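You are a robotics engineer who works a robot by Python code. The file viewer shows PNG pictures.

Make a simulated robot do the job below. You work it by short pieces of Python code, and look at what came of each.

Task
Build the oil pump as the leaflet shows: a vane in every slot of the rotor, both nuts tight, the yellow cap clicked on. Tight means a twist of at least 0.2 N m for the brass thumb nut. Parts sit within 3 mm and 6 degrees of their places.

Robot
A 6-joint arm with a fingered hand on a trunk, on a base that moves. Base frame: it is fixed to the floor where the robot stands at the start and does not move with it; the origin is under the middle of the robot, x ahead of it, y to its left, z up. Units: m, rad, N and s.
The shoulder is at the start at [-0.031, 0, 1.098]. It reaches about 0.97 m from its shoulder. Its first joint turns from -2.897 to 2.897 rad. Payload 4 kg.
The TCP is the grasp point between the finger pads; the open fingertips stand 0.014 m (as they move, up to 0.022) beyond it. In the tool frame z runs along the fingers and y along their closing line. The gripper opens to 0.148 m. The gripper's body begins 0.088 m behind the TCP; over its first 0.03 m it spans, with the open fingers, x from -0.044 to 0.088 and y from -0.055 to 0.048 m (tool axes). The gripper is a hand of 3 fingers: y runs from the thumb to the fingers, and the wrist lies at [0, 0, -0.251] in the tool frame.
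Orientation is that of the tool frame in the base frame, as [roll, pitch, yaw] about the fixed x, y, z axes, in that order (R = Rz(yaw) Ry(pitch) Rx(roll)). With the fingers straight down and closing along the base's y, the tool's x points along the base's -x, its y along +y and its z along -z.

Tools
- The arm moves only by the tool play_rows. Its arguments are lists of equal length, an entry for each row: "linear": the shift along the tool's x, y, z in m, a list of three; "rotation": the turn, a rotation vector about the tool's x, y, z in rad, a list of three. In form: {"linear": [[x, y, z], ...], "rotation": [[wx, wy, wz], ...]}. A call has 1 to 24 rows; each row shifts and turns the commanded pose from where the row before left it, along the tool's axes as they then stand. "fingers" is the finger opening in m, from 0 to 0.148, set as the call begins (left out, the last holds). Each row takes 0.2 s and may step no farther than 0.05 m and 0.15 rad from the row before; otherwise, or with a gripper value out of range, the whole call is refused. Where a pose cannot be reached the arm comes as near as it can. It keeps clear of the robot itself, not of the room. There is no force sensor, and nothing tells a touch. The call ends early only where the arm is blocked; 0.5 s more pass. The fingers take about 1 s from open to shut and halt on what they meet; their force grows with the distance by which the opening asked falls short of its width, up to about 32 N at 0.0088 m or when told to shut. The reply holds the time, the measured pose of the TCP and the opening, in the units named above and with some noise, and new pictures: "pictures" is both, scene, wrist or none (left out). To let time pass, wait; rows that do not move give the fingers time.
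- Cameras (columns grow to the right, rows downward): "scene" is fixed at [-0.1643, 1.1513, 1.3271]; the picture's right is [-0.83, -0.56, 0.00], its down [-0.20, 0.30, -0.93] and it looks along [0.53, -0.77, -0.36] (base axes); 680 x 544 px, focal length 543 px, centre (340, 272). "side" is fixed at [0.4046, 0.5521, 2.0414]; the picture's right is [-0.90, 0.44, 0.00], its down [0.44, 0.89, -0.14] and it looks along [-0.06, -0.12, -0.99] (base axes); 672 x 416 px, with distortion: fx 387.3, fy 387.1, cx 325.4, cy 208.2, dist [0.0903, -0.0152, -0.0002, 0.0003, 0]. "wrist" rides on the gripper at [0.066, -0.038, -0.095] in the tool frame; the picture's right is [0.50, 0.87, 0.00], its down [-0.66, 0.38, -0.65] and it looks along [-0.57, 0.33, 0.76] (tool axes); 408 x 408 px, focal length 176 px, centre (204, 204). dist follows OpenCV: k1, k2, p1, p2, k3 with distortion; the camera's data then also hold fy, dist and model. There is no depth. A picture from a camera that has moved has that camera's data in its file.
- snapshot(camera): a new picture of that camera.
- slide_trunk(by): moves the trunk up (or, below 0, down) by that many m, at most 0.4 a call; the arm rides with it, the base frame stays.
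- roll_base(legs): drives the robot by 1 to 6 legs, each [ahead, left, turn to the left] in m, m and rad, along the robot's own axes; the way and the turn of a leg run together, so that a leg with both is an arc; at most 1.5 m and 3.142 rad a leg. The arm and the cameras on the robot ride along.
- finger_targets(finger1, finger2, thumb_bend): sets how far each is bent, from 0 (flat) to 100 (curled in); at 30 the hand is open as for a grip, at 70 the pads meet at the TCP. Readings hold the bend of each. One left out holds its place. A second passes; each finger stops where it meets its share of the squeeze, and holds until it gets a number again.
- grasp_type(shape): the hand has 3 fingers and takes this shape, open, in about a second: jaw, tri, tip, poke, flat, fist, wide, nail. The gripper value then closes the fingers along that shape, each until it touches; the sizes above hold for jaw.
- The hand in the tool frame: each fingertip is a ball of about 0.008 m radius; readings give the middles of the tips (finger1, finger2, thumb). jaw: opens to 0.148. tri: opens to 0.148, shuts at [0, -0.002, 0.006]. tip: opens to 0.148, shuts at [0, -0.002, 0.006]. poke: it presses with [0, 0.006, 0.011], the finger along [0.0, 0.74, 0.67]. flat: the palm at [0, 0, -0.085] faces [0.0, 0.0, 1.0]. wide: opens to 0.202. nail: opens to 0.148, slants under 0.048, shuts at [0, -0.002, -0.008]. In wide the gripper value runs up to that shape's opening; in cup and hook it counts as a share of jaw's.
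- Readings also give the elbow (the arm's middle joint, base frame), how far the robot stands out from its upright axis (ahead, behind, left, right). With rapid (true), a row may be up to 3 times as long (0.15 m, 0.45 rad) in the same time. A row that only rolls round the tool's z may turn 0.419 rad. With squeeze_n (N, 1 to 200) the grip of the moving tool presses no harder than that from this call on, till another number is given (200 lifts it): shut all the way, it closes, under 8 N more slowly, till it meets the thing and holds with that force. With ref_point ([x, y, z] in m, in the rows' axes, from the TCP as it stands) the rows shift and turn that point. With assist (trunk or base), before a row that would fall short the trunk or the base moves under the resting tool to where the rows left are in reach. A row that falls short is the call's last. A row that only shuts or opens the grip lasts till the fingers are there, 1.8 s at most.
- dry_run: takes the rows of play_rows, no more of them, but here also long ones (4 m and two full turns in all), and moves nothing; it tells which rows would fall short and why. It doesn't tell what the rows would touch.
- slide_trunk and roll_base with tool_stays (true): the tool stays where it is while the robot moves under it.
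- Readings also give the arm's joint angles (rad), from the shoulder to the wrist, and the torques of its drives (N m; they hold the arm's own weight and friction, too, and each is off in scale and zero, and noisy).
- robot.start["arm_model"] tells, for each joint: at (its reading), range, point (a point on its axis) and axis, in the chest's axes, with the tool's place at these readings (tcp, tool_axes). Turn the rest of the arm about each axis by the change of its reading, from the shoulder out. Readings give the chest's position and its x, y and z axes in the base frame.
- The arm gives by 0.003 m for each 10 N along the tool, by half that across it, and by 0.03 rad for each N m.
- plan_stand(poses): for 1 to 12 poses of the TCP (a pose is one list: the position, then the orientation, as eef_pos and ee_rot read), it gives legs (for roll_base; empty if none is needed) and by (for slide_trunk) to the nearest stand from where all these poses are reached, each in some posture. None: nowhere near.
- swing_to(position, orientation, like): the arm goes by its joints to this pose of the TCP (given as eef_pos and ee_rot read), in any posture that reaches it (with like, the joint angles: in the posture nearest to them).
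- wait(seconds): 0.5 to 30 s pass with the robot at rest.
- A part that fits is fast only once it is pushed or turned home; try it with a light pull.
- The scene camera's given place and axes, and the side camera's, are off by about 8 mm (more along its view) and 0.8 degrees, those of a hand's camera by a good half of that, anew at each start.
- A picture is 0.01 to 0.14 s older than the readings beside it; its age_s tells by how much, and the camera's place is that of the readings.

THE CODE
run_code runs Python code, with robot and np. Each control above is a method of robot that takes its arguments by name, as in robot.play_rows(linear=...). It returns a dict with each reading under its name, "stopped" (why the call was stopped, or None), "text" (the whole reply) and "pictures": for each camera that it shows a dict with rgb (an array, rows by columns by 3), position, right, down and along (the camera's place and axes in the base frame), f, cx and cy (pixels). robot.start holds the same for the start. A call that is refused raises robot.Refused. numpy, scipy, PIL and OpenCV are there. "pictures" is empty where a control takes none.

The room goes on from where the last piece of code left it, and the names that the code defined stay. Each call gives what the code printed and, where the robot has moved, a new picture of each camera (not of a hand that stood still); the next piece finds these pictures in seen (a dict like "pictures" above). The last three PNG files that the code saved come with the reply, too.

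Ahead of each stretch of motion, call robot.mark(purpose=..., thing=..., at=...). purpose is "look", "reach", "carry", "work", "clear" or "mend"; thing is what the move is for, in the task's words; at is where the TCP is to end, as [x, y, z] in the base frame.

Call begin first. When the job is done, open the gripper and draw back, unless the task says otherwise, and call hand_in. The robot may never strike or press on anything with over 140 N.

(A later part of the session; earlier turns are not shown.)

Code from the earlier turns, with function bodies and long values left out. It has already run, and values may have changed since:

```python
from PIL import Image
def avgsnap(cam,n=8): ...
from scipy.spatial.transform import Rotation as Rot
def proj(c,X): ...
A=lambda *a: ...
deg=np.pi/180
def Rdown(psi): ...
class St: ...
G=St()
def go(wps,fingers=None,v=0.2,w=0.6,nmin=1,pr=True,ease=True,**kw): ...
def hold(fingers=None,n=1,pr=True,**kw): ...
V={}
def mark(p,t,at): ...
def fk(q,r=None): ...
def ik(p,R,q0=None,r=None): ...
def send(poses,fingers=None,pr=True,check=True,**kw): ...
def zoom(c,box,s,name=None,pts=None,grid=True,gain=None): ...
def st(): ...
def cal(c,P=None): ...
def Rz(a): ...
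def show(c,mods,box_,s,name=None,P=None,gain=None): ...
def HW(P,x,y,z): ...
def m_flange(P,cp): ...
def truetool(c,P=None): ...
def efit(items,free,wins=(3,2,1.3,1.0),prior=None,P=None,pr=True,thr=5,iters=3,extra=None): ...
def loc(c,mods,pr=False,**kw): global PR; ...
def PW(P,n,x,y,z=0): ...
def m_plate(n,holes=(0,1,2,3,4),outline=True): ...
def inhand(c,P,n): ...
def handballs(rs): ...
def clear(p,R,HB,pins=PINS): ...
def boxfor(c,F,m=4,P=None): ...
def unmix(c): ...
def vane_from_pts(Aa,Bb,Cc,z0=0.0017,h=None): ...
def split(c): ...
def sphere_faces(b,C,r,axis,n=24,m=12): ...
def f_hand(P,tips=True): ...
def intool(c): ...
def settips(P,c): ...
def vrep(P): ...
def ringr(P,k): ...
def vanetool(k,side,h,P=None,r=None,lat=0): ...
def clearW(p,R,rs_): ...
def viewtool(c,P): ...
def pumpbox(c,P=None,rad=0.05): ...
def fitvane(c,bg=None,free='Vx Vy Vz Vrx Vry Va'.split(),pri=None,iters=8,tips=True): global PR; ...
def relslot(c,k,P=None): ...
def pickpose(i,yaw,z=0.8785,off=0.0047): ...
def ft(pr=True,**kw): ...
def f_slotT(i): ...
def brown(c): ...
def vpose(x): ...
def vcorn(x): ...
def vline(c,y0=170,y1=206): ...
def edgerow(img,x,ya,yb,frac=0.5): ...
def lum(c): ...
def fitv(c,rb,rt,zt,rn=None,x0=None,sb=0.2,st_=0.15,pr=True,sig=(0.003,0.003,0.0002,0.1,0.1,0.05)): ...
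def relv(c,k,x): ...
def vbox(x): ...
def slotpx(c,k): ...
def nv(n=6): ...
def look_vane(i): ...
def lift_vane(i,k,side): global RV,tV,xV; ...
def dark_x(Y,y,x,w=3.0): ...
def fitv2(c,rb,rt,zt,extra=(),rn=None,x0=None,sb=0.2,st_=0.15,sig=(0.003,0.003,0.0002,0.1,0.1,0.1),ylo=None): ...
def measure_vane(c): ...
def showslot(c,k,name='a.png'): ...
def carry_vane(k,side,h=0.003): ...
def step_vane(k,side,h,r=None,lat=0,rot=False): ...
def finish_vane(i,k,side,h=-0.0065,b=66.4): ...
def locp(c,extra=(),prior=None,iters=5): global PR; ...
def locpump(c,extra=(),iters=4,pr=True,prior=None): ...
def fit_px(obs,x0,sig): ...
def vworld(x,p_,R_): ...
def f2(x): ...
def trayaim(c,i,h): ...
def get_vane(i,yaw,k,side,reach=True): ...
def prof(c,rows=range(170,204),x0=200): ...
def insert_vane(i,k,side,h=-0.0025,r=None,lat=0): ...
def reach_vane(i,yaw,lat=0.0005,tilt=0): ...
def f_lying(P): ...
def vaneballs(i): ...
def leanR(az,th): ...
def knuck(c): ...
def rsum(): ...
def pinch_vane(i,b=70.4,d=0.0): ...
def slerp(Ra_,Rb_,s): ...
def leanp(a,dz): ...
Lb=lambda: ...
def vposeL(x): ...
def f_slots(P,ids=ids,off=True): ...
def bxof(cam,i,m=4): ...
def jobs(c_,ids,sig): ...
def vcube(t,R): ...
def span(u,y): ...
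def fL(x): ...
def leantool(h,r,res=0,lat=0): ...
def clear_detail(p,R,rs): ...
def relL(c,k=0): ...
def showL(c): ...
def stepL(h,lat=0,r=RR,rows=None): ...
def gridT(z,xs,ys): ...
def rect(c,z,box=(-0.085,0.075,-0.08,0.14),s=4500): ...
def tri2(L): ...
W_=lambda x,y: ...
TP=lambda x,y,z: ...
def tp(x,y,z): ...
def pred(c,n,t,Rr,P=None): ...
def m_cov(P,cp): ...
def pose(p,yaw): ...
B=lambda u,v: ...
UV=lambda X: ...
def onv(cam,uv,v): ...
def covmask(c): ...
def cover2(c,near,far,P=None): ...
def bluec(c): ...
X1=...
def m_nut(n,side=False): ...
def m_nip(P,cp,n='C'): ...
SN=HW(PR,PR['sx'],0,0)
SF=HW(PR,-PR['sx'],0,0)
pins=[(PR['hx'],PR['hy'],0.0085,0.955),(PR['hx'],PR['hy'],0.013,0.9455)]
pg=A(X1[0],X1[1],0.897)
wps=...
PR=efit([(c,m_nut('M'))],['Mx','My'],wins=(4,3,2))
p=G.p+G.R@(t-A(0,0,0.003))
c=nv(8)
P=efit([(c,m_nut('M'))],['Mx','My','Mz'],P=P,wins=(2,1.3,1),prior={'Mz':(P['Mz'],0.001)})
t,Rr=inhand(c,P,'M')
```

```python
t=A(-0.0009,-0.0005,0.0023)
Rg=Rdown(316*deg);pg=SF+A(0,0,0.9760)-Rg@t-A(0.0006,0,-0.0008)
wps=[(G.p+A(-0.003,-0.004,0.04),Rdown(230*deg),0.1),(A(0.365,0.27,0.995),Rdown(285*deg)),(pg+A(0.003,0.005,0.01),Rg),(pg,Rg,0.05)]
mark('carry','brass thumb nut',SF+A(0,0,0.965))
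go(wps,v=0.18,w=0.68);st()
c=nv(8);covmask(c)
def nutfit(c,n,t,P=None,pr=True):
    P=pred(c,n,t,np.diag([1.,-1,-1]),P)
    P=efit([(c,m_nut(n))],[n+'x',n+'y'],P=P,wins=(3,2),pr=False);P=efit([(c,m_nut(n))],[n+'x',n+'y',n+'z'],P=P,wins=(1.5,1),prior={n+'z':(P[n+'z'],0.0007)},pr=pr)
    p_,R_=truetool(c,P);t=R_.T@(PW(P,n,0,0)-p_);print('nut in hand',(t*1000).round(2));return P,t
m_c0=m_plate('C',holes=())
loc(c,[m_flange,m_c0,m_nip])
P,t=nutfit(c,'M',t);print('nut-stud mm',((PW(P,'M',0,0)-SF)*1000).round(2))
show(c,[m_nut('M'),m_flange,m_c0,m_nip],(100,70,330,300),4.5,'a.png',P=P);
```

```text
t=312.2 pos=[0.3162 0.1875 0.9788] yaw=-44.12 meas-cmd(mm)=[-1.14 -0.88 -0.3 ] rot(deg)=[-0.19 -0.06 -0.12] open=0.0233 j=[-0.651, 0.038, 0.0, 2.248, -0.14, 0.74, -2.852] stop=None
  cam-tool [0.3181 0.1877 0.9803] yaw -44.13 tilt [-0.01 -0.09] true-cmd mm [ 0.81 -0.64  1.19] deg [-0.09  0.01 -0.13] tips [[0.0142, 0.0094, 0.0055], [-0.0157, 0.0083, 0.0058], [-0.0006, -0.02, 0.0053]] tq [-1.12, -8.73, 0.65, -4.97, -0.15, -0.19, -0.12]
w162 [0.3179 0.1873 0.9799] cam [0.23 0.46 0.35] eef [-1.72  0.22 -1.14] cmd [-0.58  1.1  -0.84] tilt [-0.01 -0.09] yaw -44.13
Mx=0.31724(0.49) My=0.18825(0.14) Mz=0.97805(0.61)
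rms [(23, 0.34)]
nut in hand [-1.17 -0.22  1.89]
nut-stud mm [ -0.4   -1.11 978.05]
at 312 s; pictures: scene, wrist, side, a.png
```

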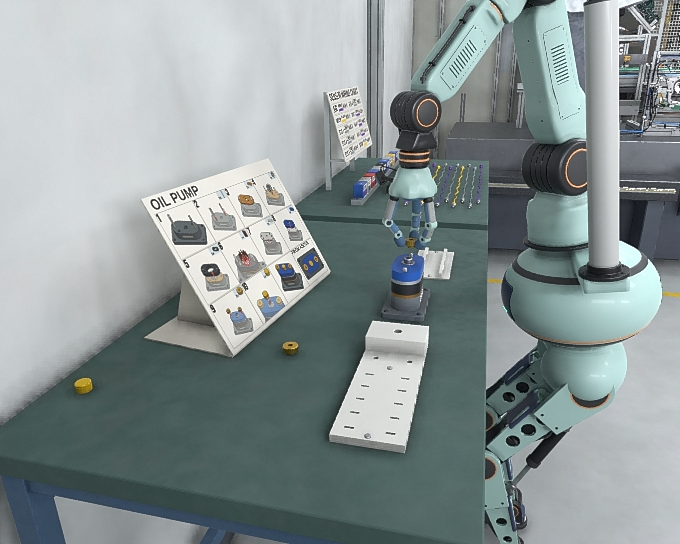

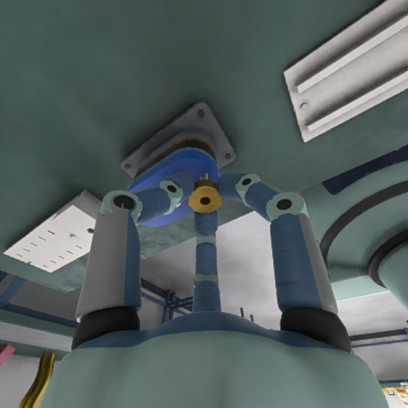

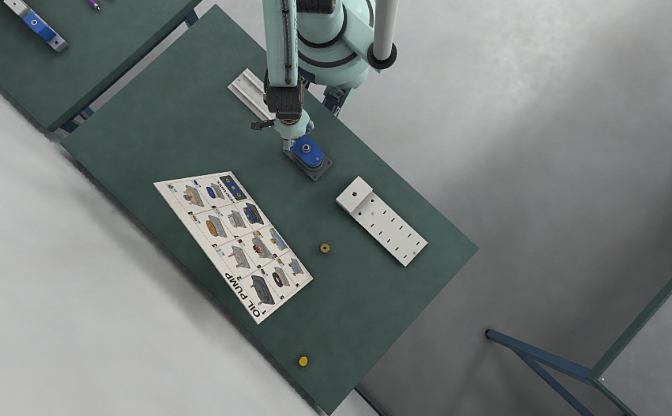

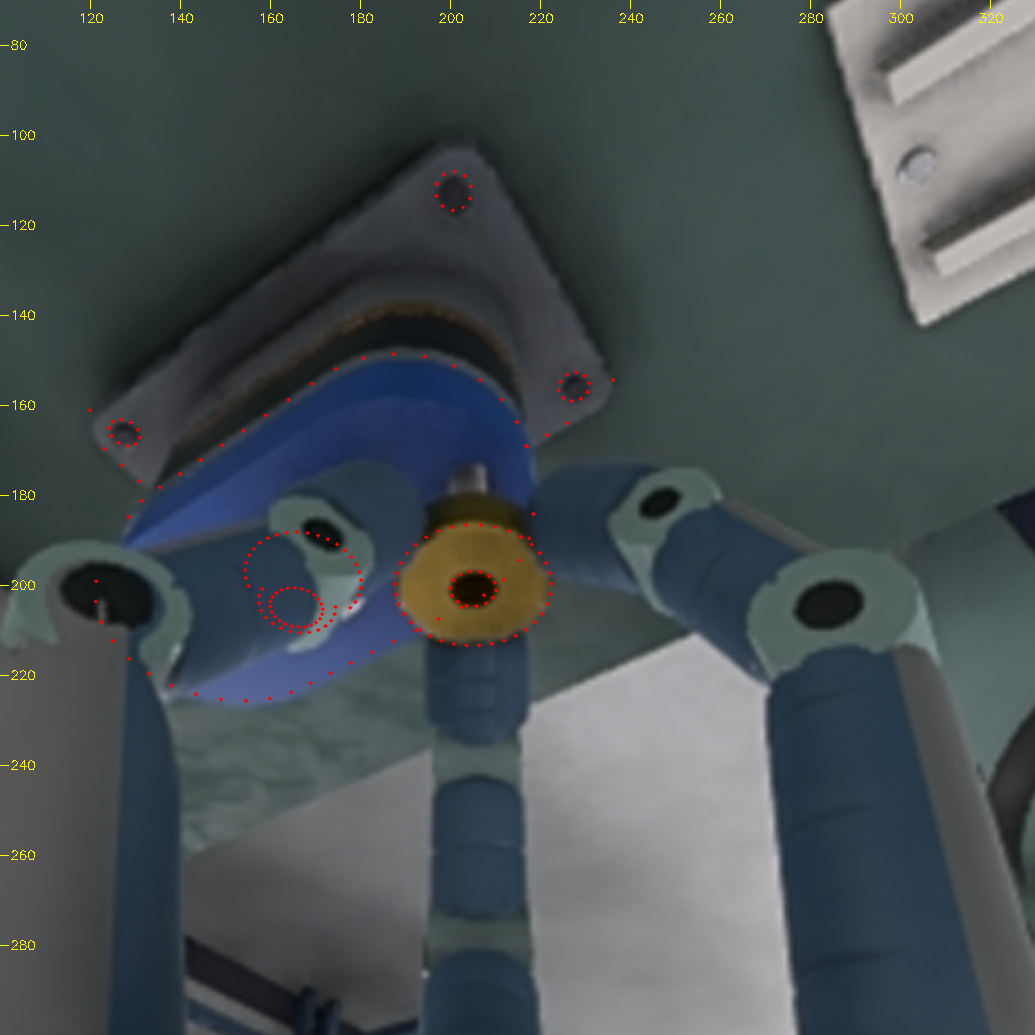

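```python
t=A(-0.0011,-0.0003,0.0020)
p_,R_=truetool(c);pn=p_+R_@t
d=SF-pn;d[2]=0
p1=G.p+d+A(0,0,0.970-pn[2]);p2=G.p+d+A(0,0,0.9630-pn[2])
go([(p1,None,0.025),(p2,None,0.012)]);st()
c=nv(8);covmask(c)
loc(c,[m_flange,m_c0])
P,t2=nutfit(c,'M',t);print('nut-stud mm',((PW(P,'M',0,0)-SF)*1000).round(2))
show(c,[m_nut('M'),m_flange,m_c0],(150,130,260,240),8,'a.png',P=P);
```

```text
t=314.1 pos=[0.3177 0.1887 0.9631] yaw=-44.23 meas-cmd(mm)=[ 0.06 -0.79 -1.06] rot(deg)=[-0.27  0.02 -0.23] open=0.0236 j=[-0.649, 0.072, 0.0, 2.26, -0.147, 0.693, -2.843] stop=None
  cam-tool [0.3181 0.1894 0.9642] yaw -44.20 tilt [-0.09 -0.21] true-cmd mm [ 0.41 -0.06  0.08] deg [-0.21  0.08 -0.2 ] tips [[0.0142, 0.0094, 0.0055], [-0.0169, 0.0092, 0.007], [0.0003, -0.0191, 0.0054]] tq [-0.81, -10.02, 0.68, -5.41, -0.24, -0.61, -0.19]
w163 [0.3184 0.189  0.9644] cam [-0.32  0.43 -0.11] eef [-0.67 -0.3  -1.25] cmd [-0.73  0.49 -0.19] tilt [-0.09 -0.21] yaw -44.2
Mx=0.31771(0.47) My=0.18994(0.14) Mz=0.96280(0.59)
rms [(24, 0.33)]
nut in hand [-1.13 -0.22  1.56]
nut-stud mm [  0.07   0.57 962.8 ]
at 314 s; pictures: scene, wrist, side, a.png
```

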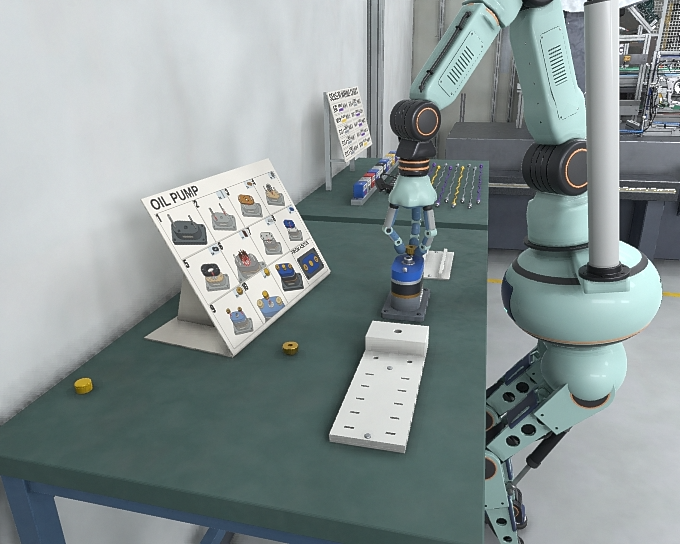

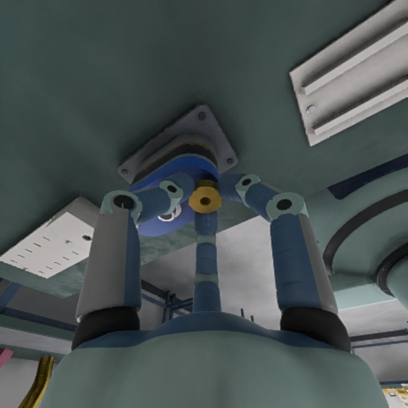

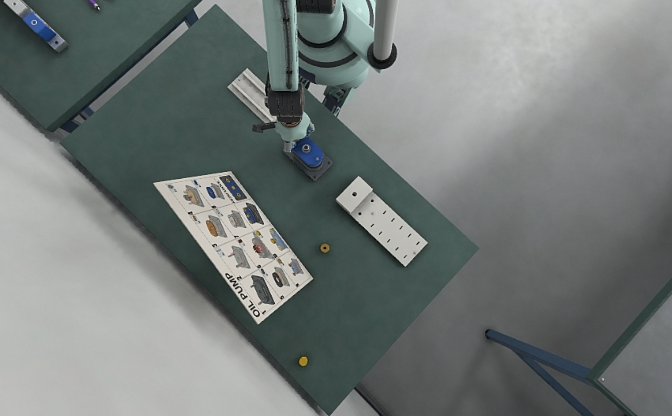

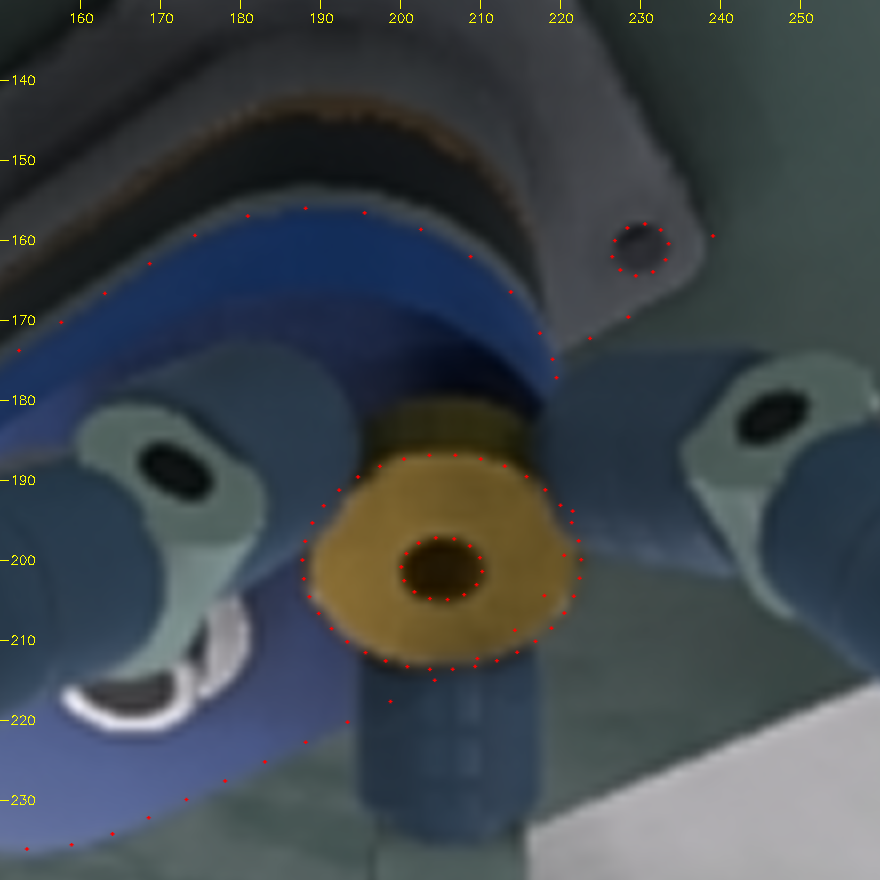

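```python
go([(G.p+A(0,-0.0002,-0.0025),None)],v=0.01);st()
c=nv(8);covmask(c)
loc(c,[m_flange,m_c0])
P,t2=nutfit(c,'M',t);print('nut-stud mm',((PW(P,'M',0,0)-SF)*1000).round(2))
s=avgsnap('scene',8);zoom(s,(385,225,440,285),14,'b.png');
```

```text
t=314.9 pos=[0.318  0.1891 0.9629] yaw=-44.23 meas-cmd(mm)=[ 0.36 -0.19  1.24] rot(deg)=[-0.19 -0.06 -0.23] open=0.0238 j=[-0.648, 0.075, 0.0, 2.26, -0.147, 0.691, -2.841] stop=None
  cam-tool [0.3169 0.1887 0.9629] yaw -44.28 tilt [-0.08 -0.18] true-cmd mm [-0.75 -0.62  1.28] deg [-0.18  0.08 -0.28] tips [[0.0142, 0.0094, 0.0055], [-0.015, 0.0105, 0.0062], [0.0003, -0.0191, 0.0054]] tq [-0.58, -8.41, 0.46, -4.91, -0.41, -0.98, -0.18]
w164 [0.3169 0.1885 0.9634] cam [-0.    0.22 -0.42] eef [ 1.11  0.65 -0.46] cmd [ 0.75  0.84 -1.7 ] tilt [-0.07 -0.18] yaw -44.28
Mx=0.31553(0.48) My=0.18940(0.14) Mz=0.96185(0.59)
rms [(24, 0.36)]
nut in hand [-1.64  0.26  1.51]
nut-stud mm [ -2.11   0.04 961.85]
at 315 s; pictures: scene, wrist, side, b.png
```

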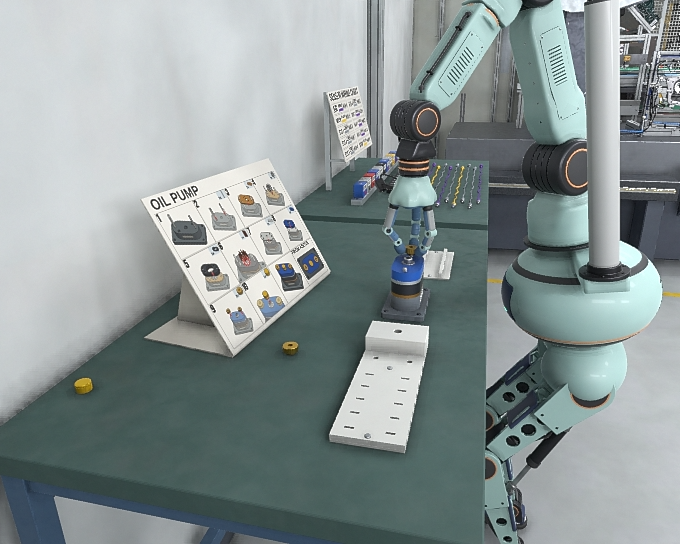

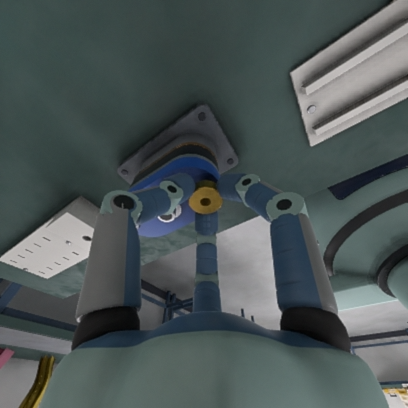

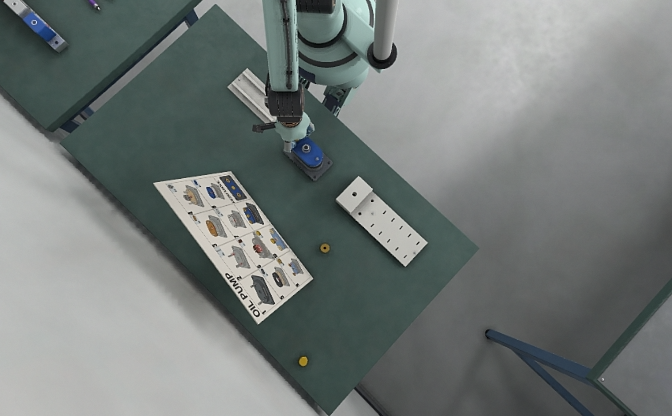

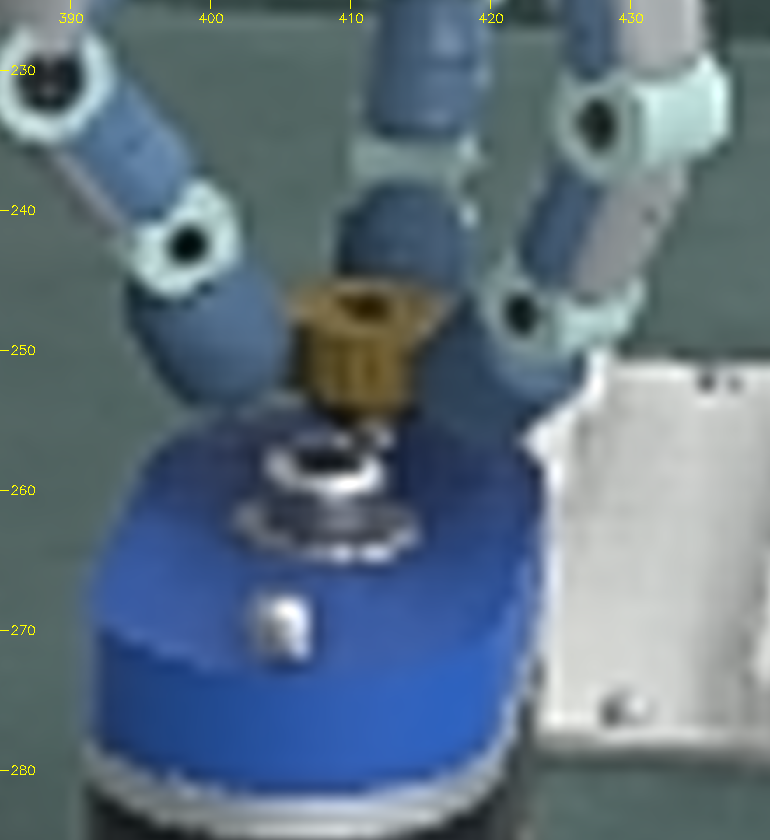

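```python
def wrench(r,r0):
    q=np.array(r['joint angles']);p,R,_=fk(q,r);J=[]
    for i in (0,1,3,4,5,6):
        q2=q.copy();q2[i]+=1e-5;p2,R2,_=fk(q2,r);J.append(np.r_[(p2-p)/1e-5,Rot.from_matrix(R2@R.T).as_rotvec()/1e-5])
    J=np.array(J);dt=(np.array(r['joint torques'])-np.array(r0['joint torques']))[[0,1,3,4,5,6]]
    w=1/A(0.4,0.7,0.4,0.07,0.07) if False else 1/np.array([0.4,0.7,0.4,0.07,0.07])
    F=np.linalg.lstsq(J[:5,:3]*w[:,None],-dt[:5]*w,rcond=None)[0]
    return F.round(1),round(dt[5],2)
for n in ('w163','w164'): print(wrench(V[n]['r'],V['w162']['r']))
def screw(ang,dz,t,d=A(0,0,0),step=0.28,**kw):
    """turn clockwise (ang>0) about the vertical through tool point t"""
    n=max(int(np.ceil(abs(ang)/step)),1);p0,R0=G.p.copy(),G.R.copy();c0=p0+R0@t
    s=np.arange(1,n+1)/n
    if n>=4: w=np.ones(n+1);w[[0,-1]]=0.5;s=np.cumsum(w)/w.sum()
    ps=[]
    for k in s:
        R=Rz(-ang*k)@R0;ps.append((c0+A(0,0,dz*k)+np.array(d)*min(1,k*2)-R@t,R))
    if abs(ang)/n>0.148: kw['rapid']=True
    return send(ps,check=False,**kw)
mark('work','brass thumb nut',SF+A(0,0,0.959))
t=A(-0.0012,-0.0001,0.0018)
screw(np.pi,-0.0005,t);st();print(wrench(G.r,V['w162']['r']))
c=nv(8);covmask(c)
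loc(c,[m_flange,m_c0])
P,t2=nutfit(c,'M',t);print('nut-stud mm',((PW(P,'M',0,0)-SF)*1000).round(2))
show(c,[m_nut('M'),m_flange,m_c0,m_nip],(120,80,330,280),5,'a.png',P=P);
```

```text
(array([-1.3, -1.1, -0.2]), np.float64(-0.07))
(array([-2.8, -2. ,  4.9]), np.float64(-0.06))
t=317.9 pos=[0.3169 0.1924 0.9617] yaw=136.08 meas-cmd(mm)=[0.85 1.3  0.54] rot(deg)=[-0.22 -0.1   0.08] open=0.0238 j=[-0.656, 0.079, 0.0, 2.257, -0.155, 0.691, 0.307] stop=None
  cam-tool [0.3181 0.1914 0.9616] yaw 136.14 tilt [ 0.14 -0.15] true-cmd mm [2.01 0.33 0.47] deg [-0.15 -0.14  0.14] tips [[0.016, 0.0091, 0.0048], [-0.0153, 0.0094, 0.0066], [-0.0009, -0.0198, 0.0048]] tq [-1.39, -8.7, 0.66, -3.01, -0.14, -0.27, -0.14]
(array([ 0.1, -0.2,  4.8]), np.float64(-0.02))
w165 [0.3173 0.1909 0.9626] cam [ 0.73  0.55 -0.95] eef [-0.42  1.52 -0.88] cmd [-1.27  0.22 -1.42] tilt [ 0.14 -0.15] yaw 136.14
Mx=0.31781(0.49) My=0.18958(0.16) Mz=0.96115(0.61)
rms [(25, 0.44)]
nut in hand [-1.25 -0.61  1.44]
nut-stud mm [  0.17   0.21 961.15]
at 318 s; pictures: scene, wrist, side, a.png
```

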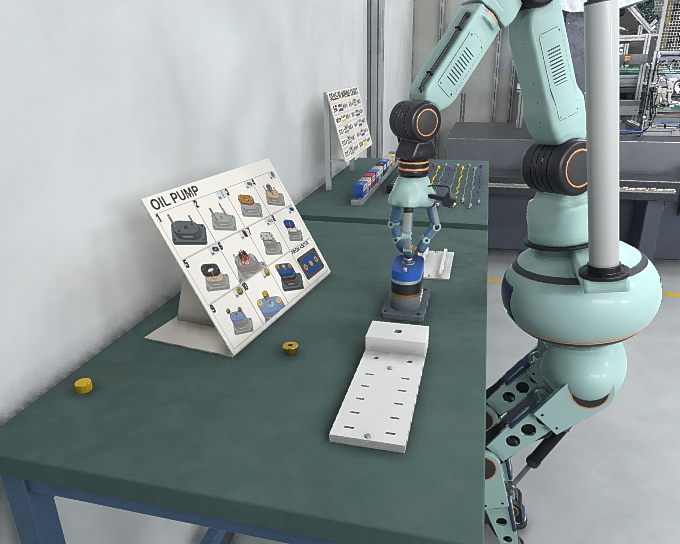

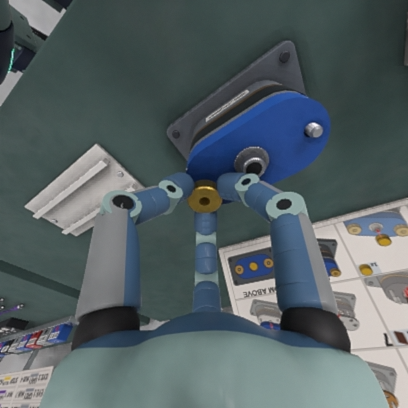

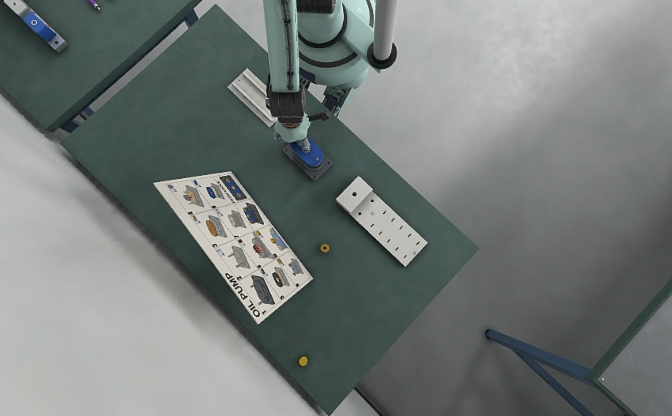

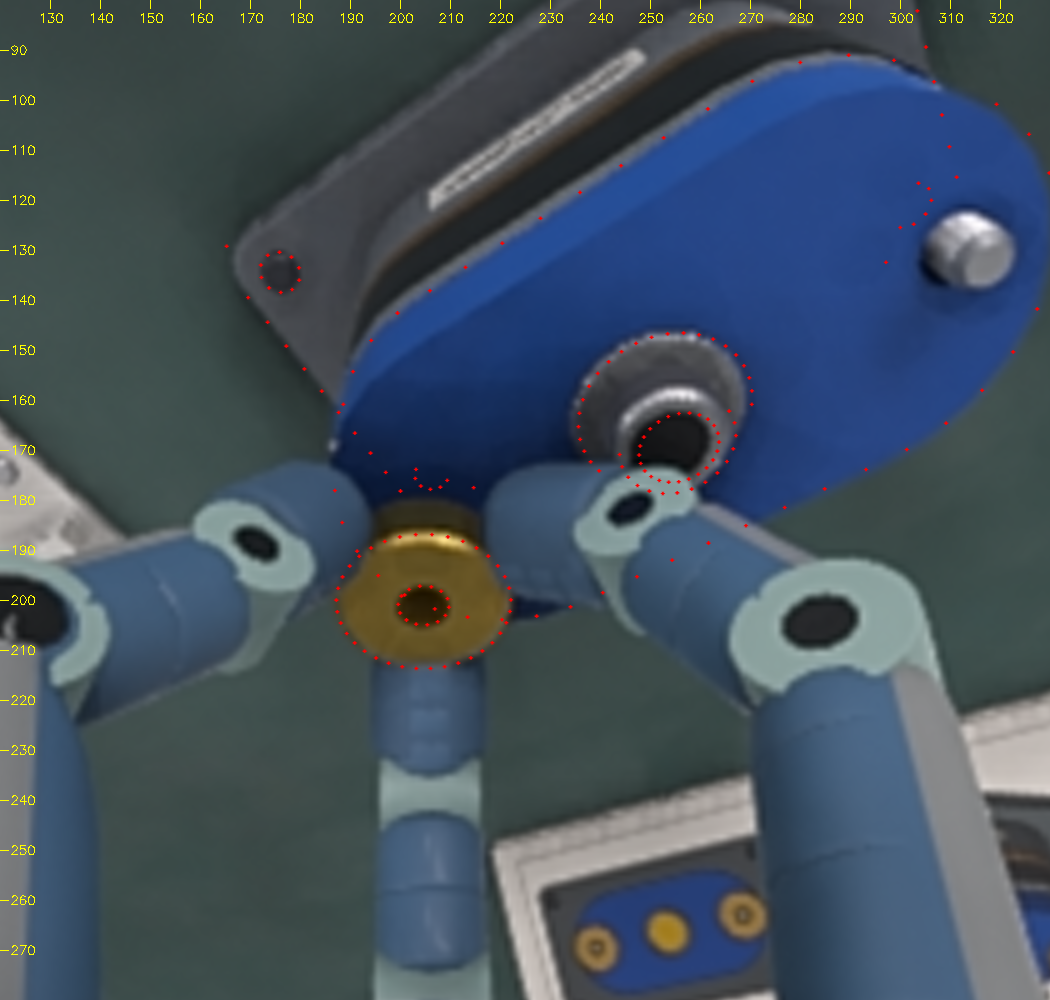

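```python
def j7(): return G.r['joint angles'][6]
def look(n,t,S0,ref,img=True):
    c=nv(8);covmask(c);loc(c,[m_flange,m_c0])
    P,t2=nutfit(c,n,t,pr=False);print('nut-stud mm',((PW(P,n,0,0)-S0)*1000).round(2),'force',wrench(G.r,ref))
    if img: show(c,[m_nut(n),m_flange,m_c0],(120,100,300,270),5,'a.png',P=P)
    return c,P,t2
ref=V['w162']['r']
screw(2.92-j7(),-0.0005,t);st()
c,P,t2=look('M',t,SF,ref)
```

```text
t=320.5 pos=[0.3185 0.1889 0.9622] yaw=-13.98 meas-cmd(mm)=[ 0.51 -0.91  1.54] rot(deg)=[ 0.12  0.09 -0.27] open=0.0233 j=[-0.646, 0.077, 0.0, 2.262, -0.145, 0.686, 2.908] stop=None
  cam-tool [0.3185 0.1892 0.9638] yaw -14.02 tilt [-0.05 -0.03] true-cmd mm [ 0.49 -0.64  3.11] deg [-0.03  0.05 -0.3 ] tips [[0.0146, 0.009, 0.005], [-0.018, 0.009, 0.0054], [0.0006, -0.0188, 0.0046]] tq [-0.41, -8.65, 0.74, -5.25, -0.34, -0.9, -0.15]
w166 [0.319  0.189  0.9629] cam [-0.48  0.15  0.85] eef [-0.45 -0.13 -0.72] cmd [-0.97  0.79 -2.26] tilt [-0.04 -0.03] yaw -14.01
nut in hand [-2.02 -0.14  1.67]
nut-stud mm [ -0.61   0.28 961.24] force (array([-2.4, -1.9,  3.5]), np.float64(-0.03))
at 320 s; pictures: scene, wrist, side, a.png
```

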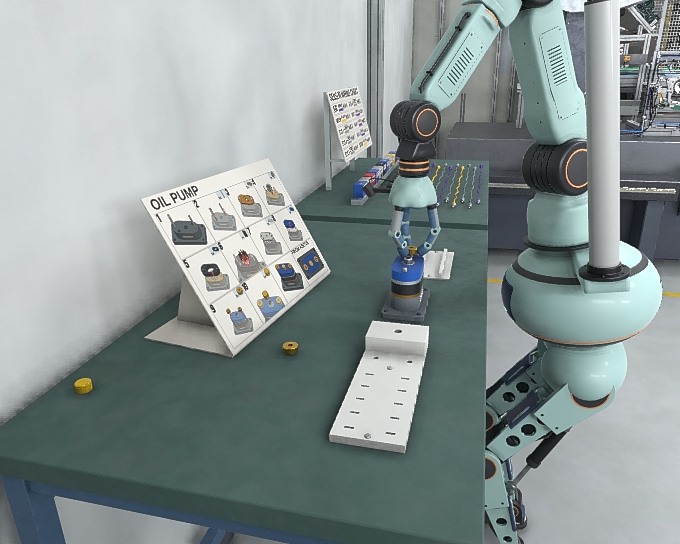

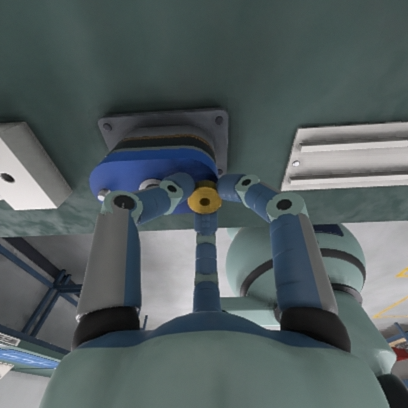

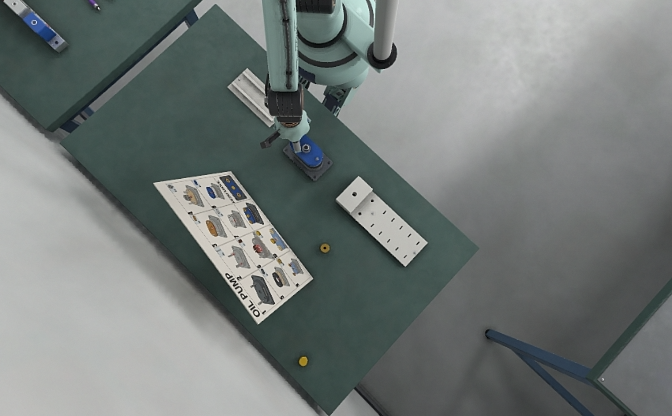

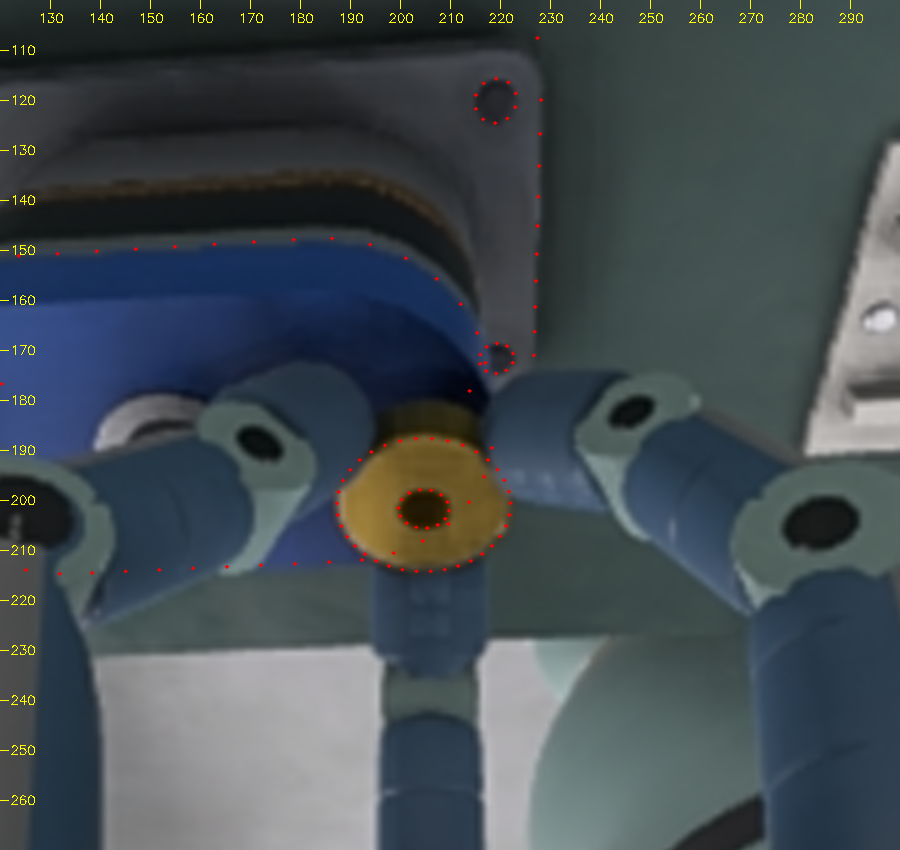

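```python
s0=s;s1=avgsnap('scene',12)
def nutz(s,S0,z=0.961,pr=True):
    cam=cal(s);u=proj(cam,S0+A(0,0,z))[0];i,j=int(u[1]),int(u[0]);pa=s['f32'][i-3:i+3,j-3:j+4,0]
    w=np.clip(np.percentile(pa,70)-pa-8,0,None);yy,xx=np.mgrid[i-3:i+3,j-3:j+4]+0.5
    yy0=np.exp(-0.5*((yy-u[1])/1.6)**2-0.5*((xx-u[0])/2.5)**2)*(s['f32'][i-3:i+3,j-3:j+4,0]>=s['f32'][i-3:i+3,j-3:j+4,2]);w=w*yy0
    uv=A((w*xx).sum()/w.sum(),(w*yy).sum()/w.sum(),0)[:2];du=proj(cam,S0+A(0,0,z+0.001))[0]-u
    return z+0.001*(uv[1]-u[1])/du[1],uv
print(nutz(s0,SF),nutz(s1,SF))
Image.fromarray(np.hstack([zoom(x,(395,235,428,268),16,pts=proj(cal(x),np.array([SF+A(0,0,z) for z in(0.9567,0.9617)]))) for x in (s0,s1)])).save('b.png')
for n in ('w162','w163','w164','w165','w166'): print(n,fk(np.array(V[n]['r']['joint angles']),V[n]['r'])[0].round(4),V[n]['cmd'][0].round(4))
```

```text
(np.float64(0.9623788070755719), array([411.2472, 247.2046])) (np.float64(0.9618028254835049), array([411.1746, 247.47  ]))
w162 [0.3171 0.1885 0.9795] [0.3173 0.1884 0.9791]
w163 [0.317  0.1902 0.9643] [0.3176 0.1895 0.9642]
w164 [0.3171 0.1899 0.9634] [0.3176 0.1893 0.9617]
w165 [0.3166 0.1922 0.9628] [0.3161 0.1911 0.9612]
w166 [0.3173 0.1899 0.962 ] [0.318  0.1898 0.9607]
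at 320 s; pictures: b.png
```

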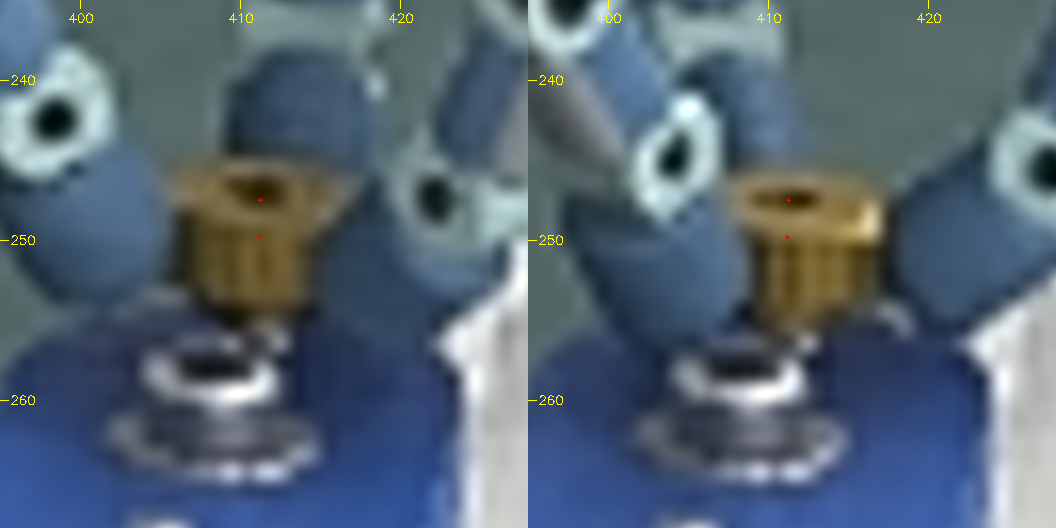

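```python
def rewind(xy,z,jto=-2.9,op=0.034,lift=0.004):
    ang=j7()-jto;n=int(np.ceil(ang/0.41));w=np.ones(n+1);w[[0,-1]]=0.5;s=np.cumsum(w)/w.sum()
    p0,R0=G.p.copy(),G.R.copy();p1=A(xy[0],xy[1],z);ps=[(p0,R0)]
    for k in s: ps.append((p0+(p1-p0)*min(1,k*5)+A(0,0,lift*min(1,k*10,(1-k)*10)),Rz(ang*k)@R0))
    return send(ps,fingers=op,check=False,rapid=True,pr=False)
def stroke(ang,dz,sq=12,step=0.3,grip=True):
    n=max(int(np.ceil(ang/step)),1);w=np.ones(n+1);w[[0,-1]]=0.5;s=np.cumsum(w)/w.sum()
    p0,R0=G.p.copy(),G.R.copy();ps=[(p0,R0)] if grip else []
    for k in s: ps.append((p0+A(0,0,dz*k),Rz(-ang*k)@R0))
    assert len(ps)<=24
    return send(ps,fingers=0.0 if grip else None,check=False,rapid=True,squeeze_n=sq)
XF=A(0.3163,0.1897,0)
rewind(XF,0.9632);st()
c=nv(8);covmask(c);loc(c,[m_flange,m_c0]);ref=G.r
P,t2=nutfit(c,'M',A(0,0,0.002),pr=False);print('nut-stud mm',((PW(P,'M',0,0)-SF)*1000).round(2))
show(c,[m_nut('M',True),m_flange,m_c0],(150,140,260,240),8,'a.png',P=P);
s1=avgsnap('scene',12);print(nutz(s1,SF))
```

```text
cam-tool [0.318  0.1881 0.9627] yaw -40.65 tilt [0.07 0.02] true-cmd mm [ 1.69 -1.6  -0.48] deg [ 0.02 -0.07  0.29] tips [[0.0222, 0.0117, 0.0057], [-0.0206, 0.0116, 0.0054], [-0.0001, -0.0262, 0.0058]] tq [-1.46, -9.62, 0.66, -4.03, -0.24, -0.37, -0.13]
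w167 [0.3174 0.1896 0.9638] cam [ 0.54 -1.46 -1.04] eef [-0.34  0.23 -2.05] cmd [-1.14  0.13 -0.55] tilt [0.06 0.03] yaw -40.66
nut in hand [ 0.18 -0.67  1.82]
nut-stud mm [  0.38   0.59 961.94]
(np.float64(0.96252625393637), array([411.4113, 247.1366]))
at 325 s; pictures: scene, wrist, side, a.png
```

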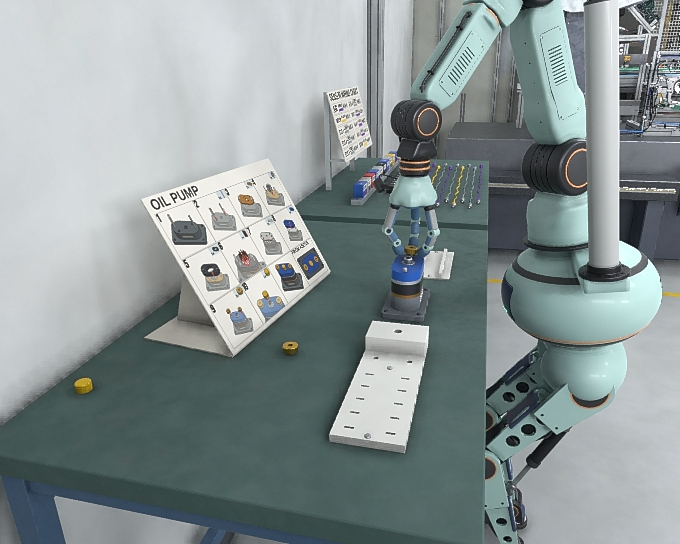

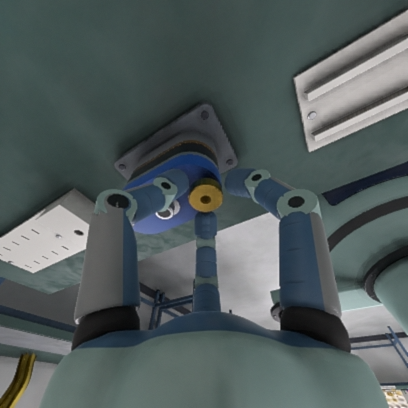

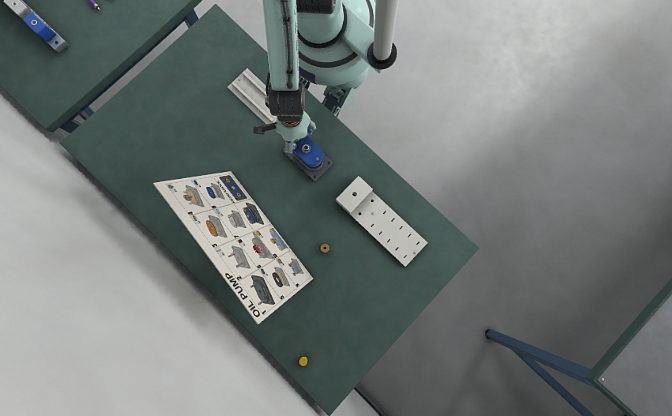

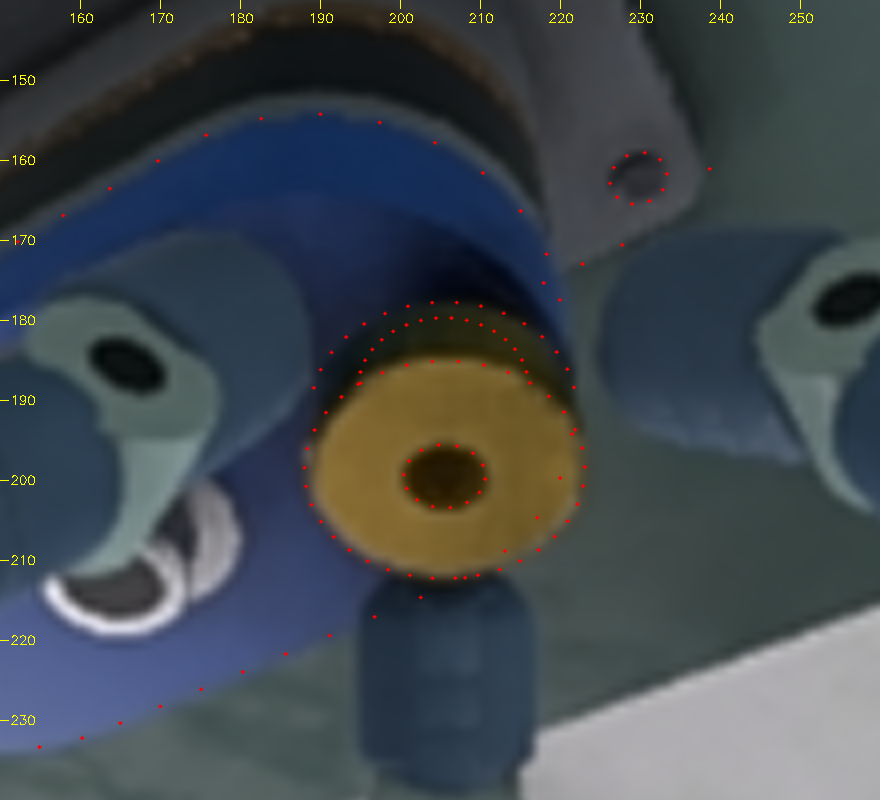

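```python
s2=avgsnap('scene',24)
Image.fromarray(np.hstack([zoom(x,(395,235,428,268),16,pts=proj(cal(x),np.array([SF+A(0,0,z) for z in(0.9567,0.9617)]))) for x in (s0,s2)])).save('b.png')
np.set_printoptions(linewidth=200)
for x in (s0,s2): print(x['f32'][243:258,405:418,0].round().astype(int))
print(G.r['text'])
```

```text
[[ 88  89  92  89  32  38  49  54  68  63  66  70  63]
 [ 87  90  94  91  42  46  52  56  57  59  66  68  61]
 [ 88 101 104 100 120 118 103 106  91  86  75  69  65]
 [107 117 118 120  78  65  51  76 106  92  98  99  79]
 [107 121 121 121 111  68  56  74 114 104 108 100  51]
 [ 81  57  84 111 120 123 115 111 110 111 114  54  41]
 [ 75  40  69  80  84  99 101 114 107  93  55  46  47]
 [ 59  38  69  88  85 108  99 113  90  56  44  45  45]
 [ 55  39  67  87  82 112  91 112  95  59  48  47  48]
 [ 47  40  64  93  81 108  99 108  94  56  49  47  46]
 [ 97  78  41  77  78  98 101  99  88  57  50  48  47]
 [ 63  56  35  25  28  48  74  70  46  25  46  50  49]
 [ 54  54  55  56  36  60 104  93  39  36  41  43  54]
 [ 54  82  86  84 124  60  73 129  40  34  34  38  39]
 [103  44  33  31  44  68 102  38  25  31  33  40  39]]
[[ 87  89  94  71  34  44  54  60  67  66  71  73  70]
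 [ 85  88  94  54  30  31  46  50  56  63  64  70  67]
 [ 88  92 103  76  82  85  82  74  81  76  57  63  66]
 [104 118 123 127 132 125 119 130 110 105  96  70  64]
 [122 121 124 130  88  75  47  51 100 101 108 109 105]
 [ 92 124 128 131 137 126 120 121 118 113 110 169 132]
 [ 52  67  86 105 110 123 127 136 142 154 168 164  79]
 [ 52  62  81  92  87 108  90 113 102  94  66  69  50]
 [ 51  61  76  92  87 118  95 116 109  97  57  52  47]
 [ 53  55  70  88  85 119  90 114 108  96  52  50  45]
 [ 97  72  68  90  83 111  97 114 108  92  50  71  51]
 [ 66  45  25  30  56  83  94 103  56  48  85  90  66]
 [ 53  55  54  51  37  61  86  80  30  41  46  46  46]
 [ 59  86  89  90 126 100  57  72  40  48  46  43  48]
 [ 99  44  35  33  46  76 118  28  29  38  43  44  43]]
clock: 325.1
eef_pos: [0.3171, 0.1898, 0.9617]
ee_rot: [-3.14, 0.0, -0.708]
opening: 0.0322
shape: jaw
bend: [61.0, 61.0, 62.0]
fingertips: [[0.0222, 0.0117, 0.0057], [-0.0206, 0.0116, 0.0054], [-0.0001, -0.0262, 0.0058]]
joint angles: [-0.651, 0.07, 0.0, 2.265, -0.148, 0.686, -2.901]
joint torques: [-1.46, -9.62, 0.66, -4.03, -0.24, -0.37, -0.13]
elbow: [0.2009, -0.0311, 1.4594]
joints allow a turn about the tool's z of: [5.934, 0.0]
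trunk travel left (down, up): [-0.25, 0.067]
robot x, y, heading: [0.1377, -0.0917, 0.34]
stands out: [0.357, 0.293, 0.337, 0.26]
chest position: [0.0823, -0.1121, 1.1036]
chest axes: [[0.9308, 0.3314, -0.1542], [-0.3354, 0.9421, 0.0], [0.1452, 0.0517, 0.988]]
at 325 s; pictures: b.png
```

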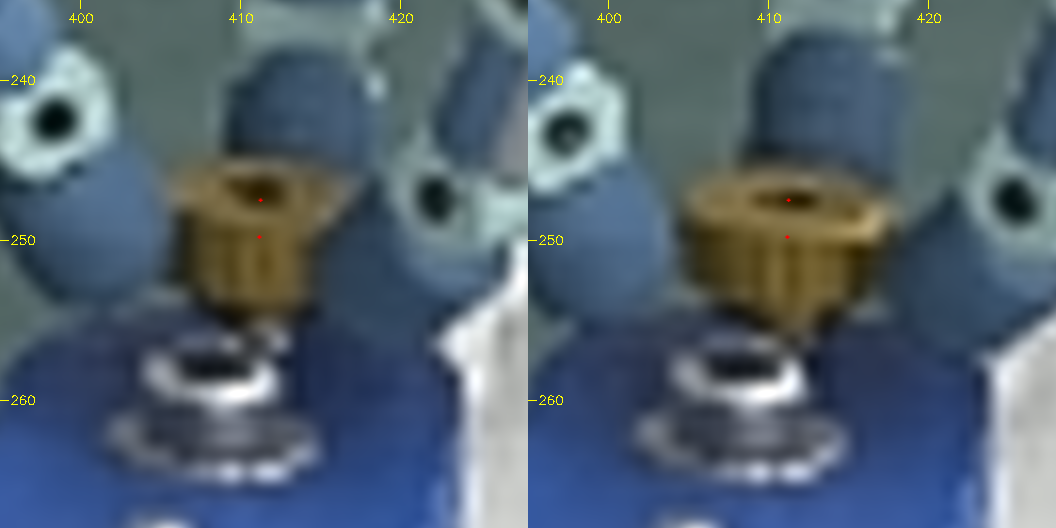

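```python
stroke(2.9-j7(),-0.0013);st()
c,P,t2=look('M',A(0,0,0.002),SF,ref)
s3=avgsnap('scene',16)
Image.fromarray(np.hstack([zoom(x,(395,235,428,268),16,pts=proj(cal(x),np.array([SF+A(0,0,z) for z in(0.9567,0.9617)]))) for x in (s2,s3)])).save('b.png')
```

```text
t=330.2 pos=[0.3177 0.189  0.961 ] yaw=-13.24 meas-cmd(mm)=[ 1.4 -0.7 -0.9] rot(deg)=[0.16 0.02 0.08] open=0.0219 j=[-0.648, 0.075, 0.0, 2.265, -0.143, 0.682, 2.897] stop=None
  cam-tool [0.3181 0.19   0.9615] yaw -13.31 tilt [-0.12  0.14] true-cmd mm [ 1.83  0.34 -0.4 ] deg [0.14 0.12 0.  ] tips [[0.0157, 0.0104, 0.005], [-0.0167, 0.0095, 0.006], [0.0002, -0.0196, 0.0059]] tq [-1.75, -9.31, 0.65, -3.82, 0.02, -0.14, -0.17]
w168 [0.318  0.1897 0.962 ] cam [ 0.16  0.37 -0.46] eef [-0.26 -0.67 -0.95] cmd [-1.66  0.03 -0.05] tilt [-0.12  0.14] yaw -13.3
nut in hand [-0.27 -0.35  1.66]
nut-stud mm [  0.14   0.71 960.3 ] force (array([ 1.8,  0.1, -0.6]), np.float64(-0.04))
at 330 s; pictures: scene, wrist, side, a.png, b.png
```

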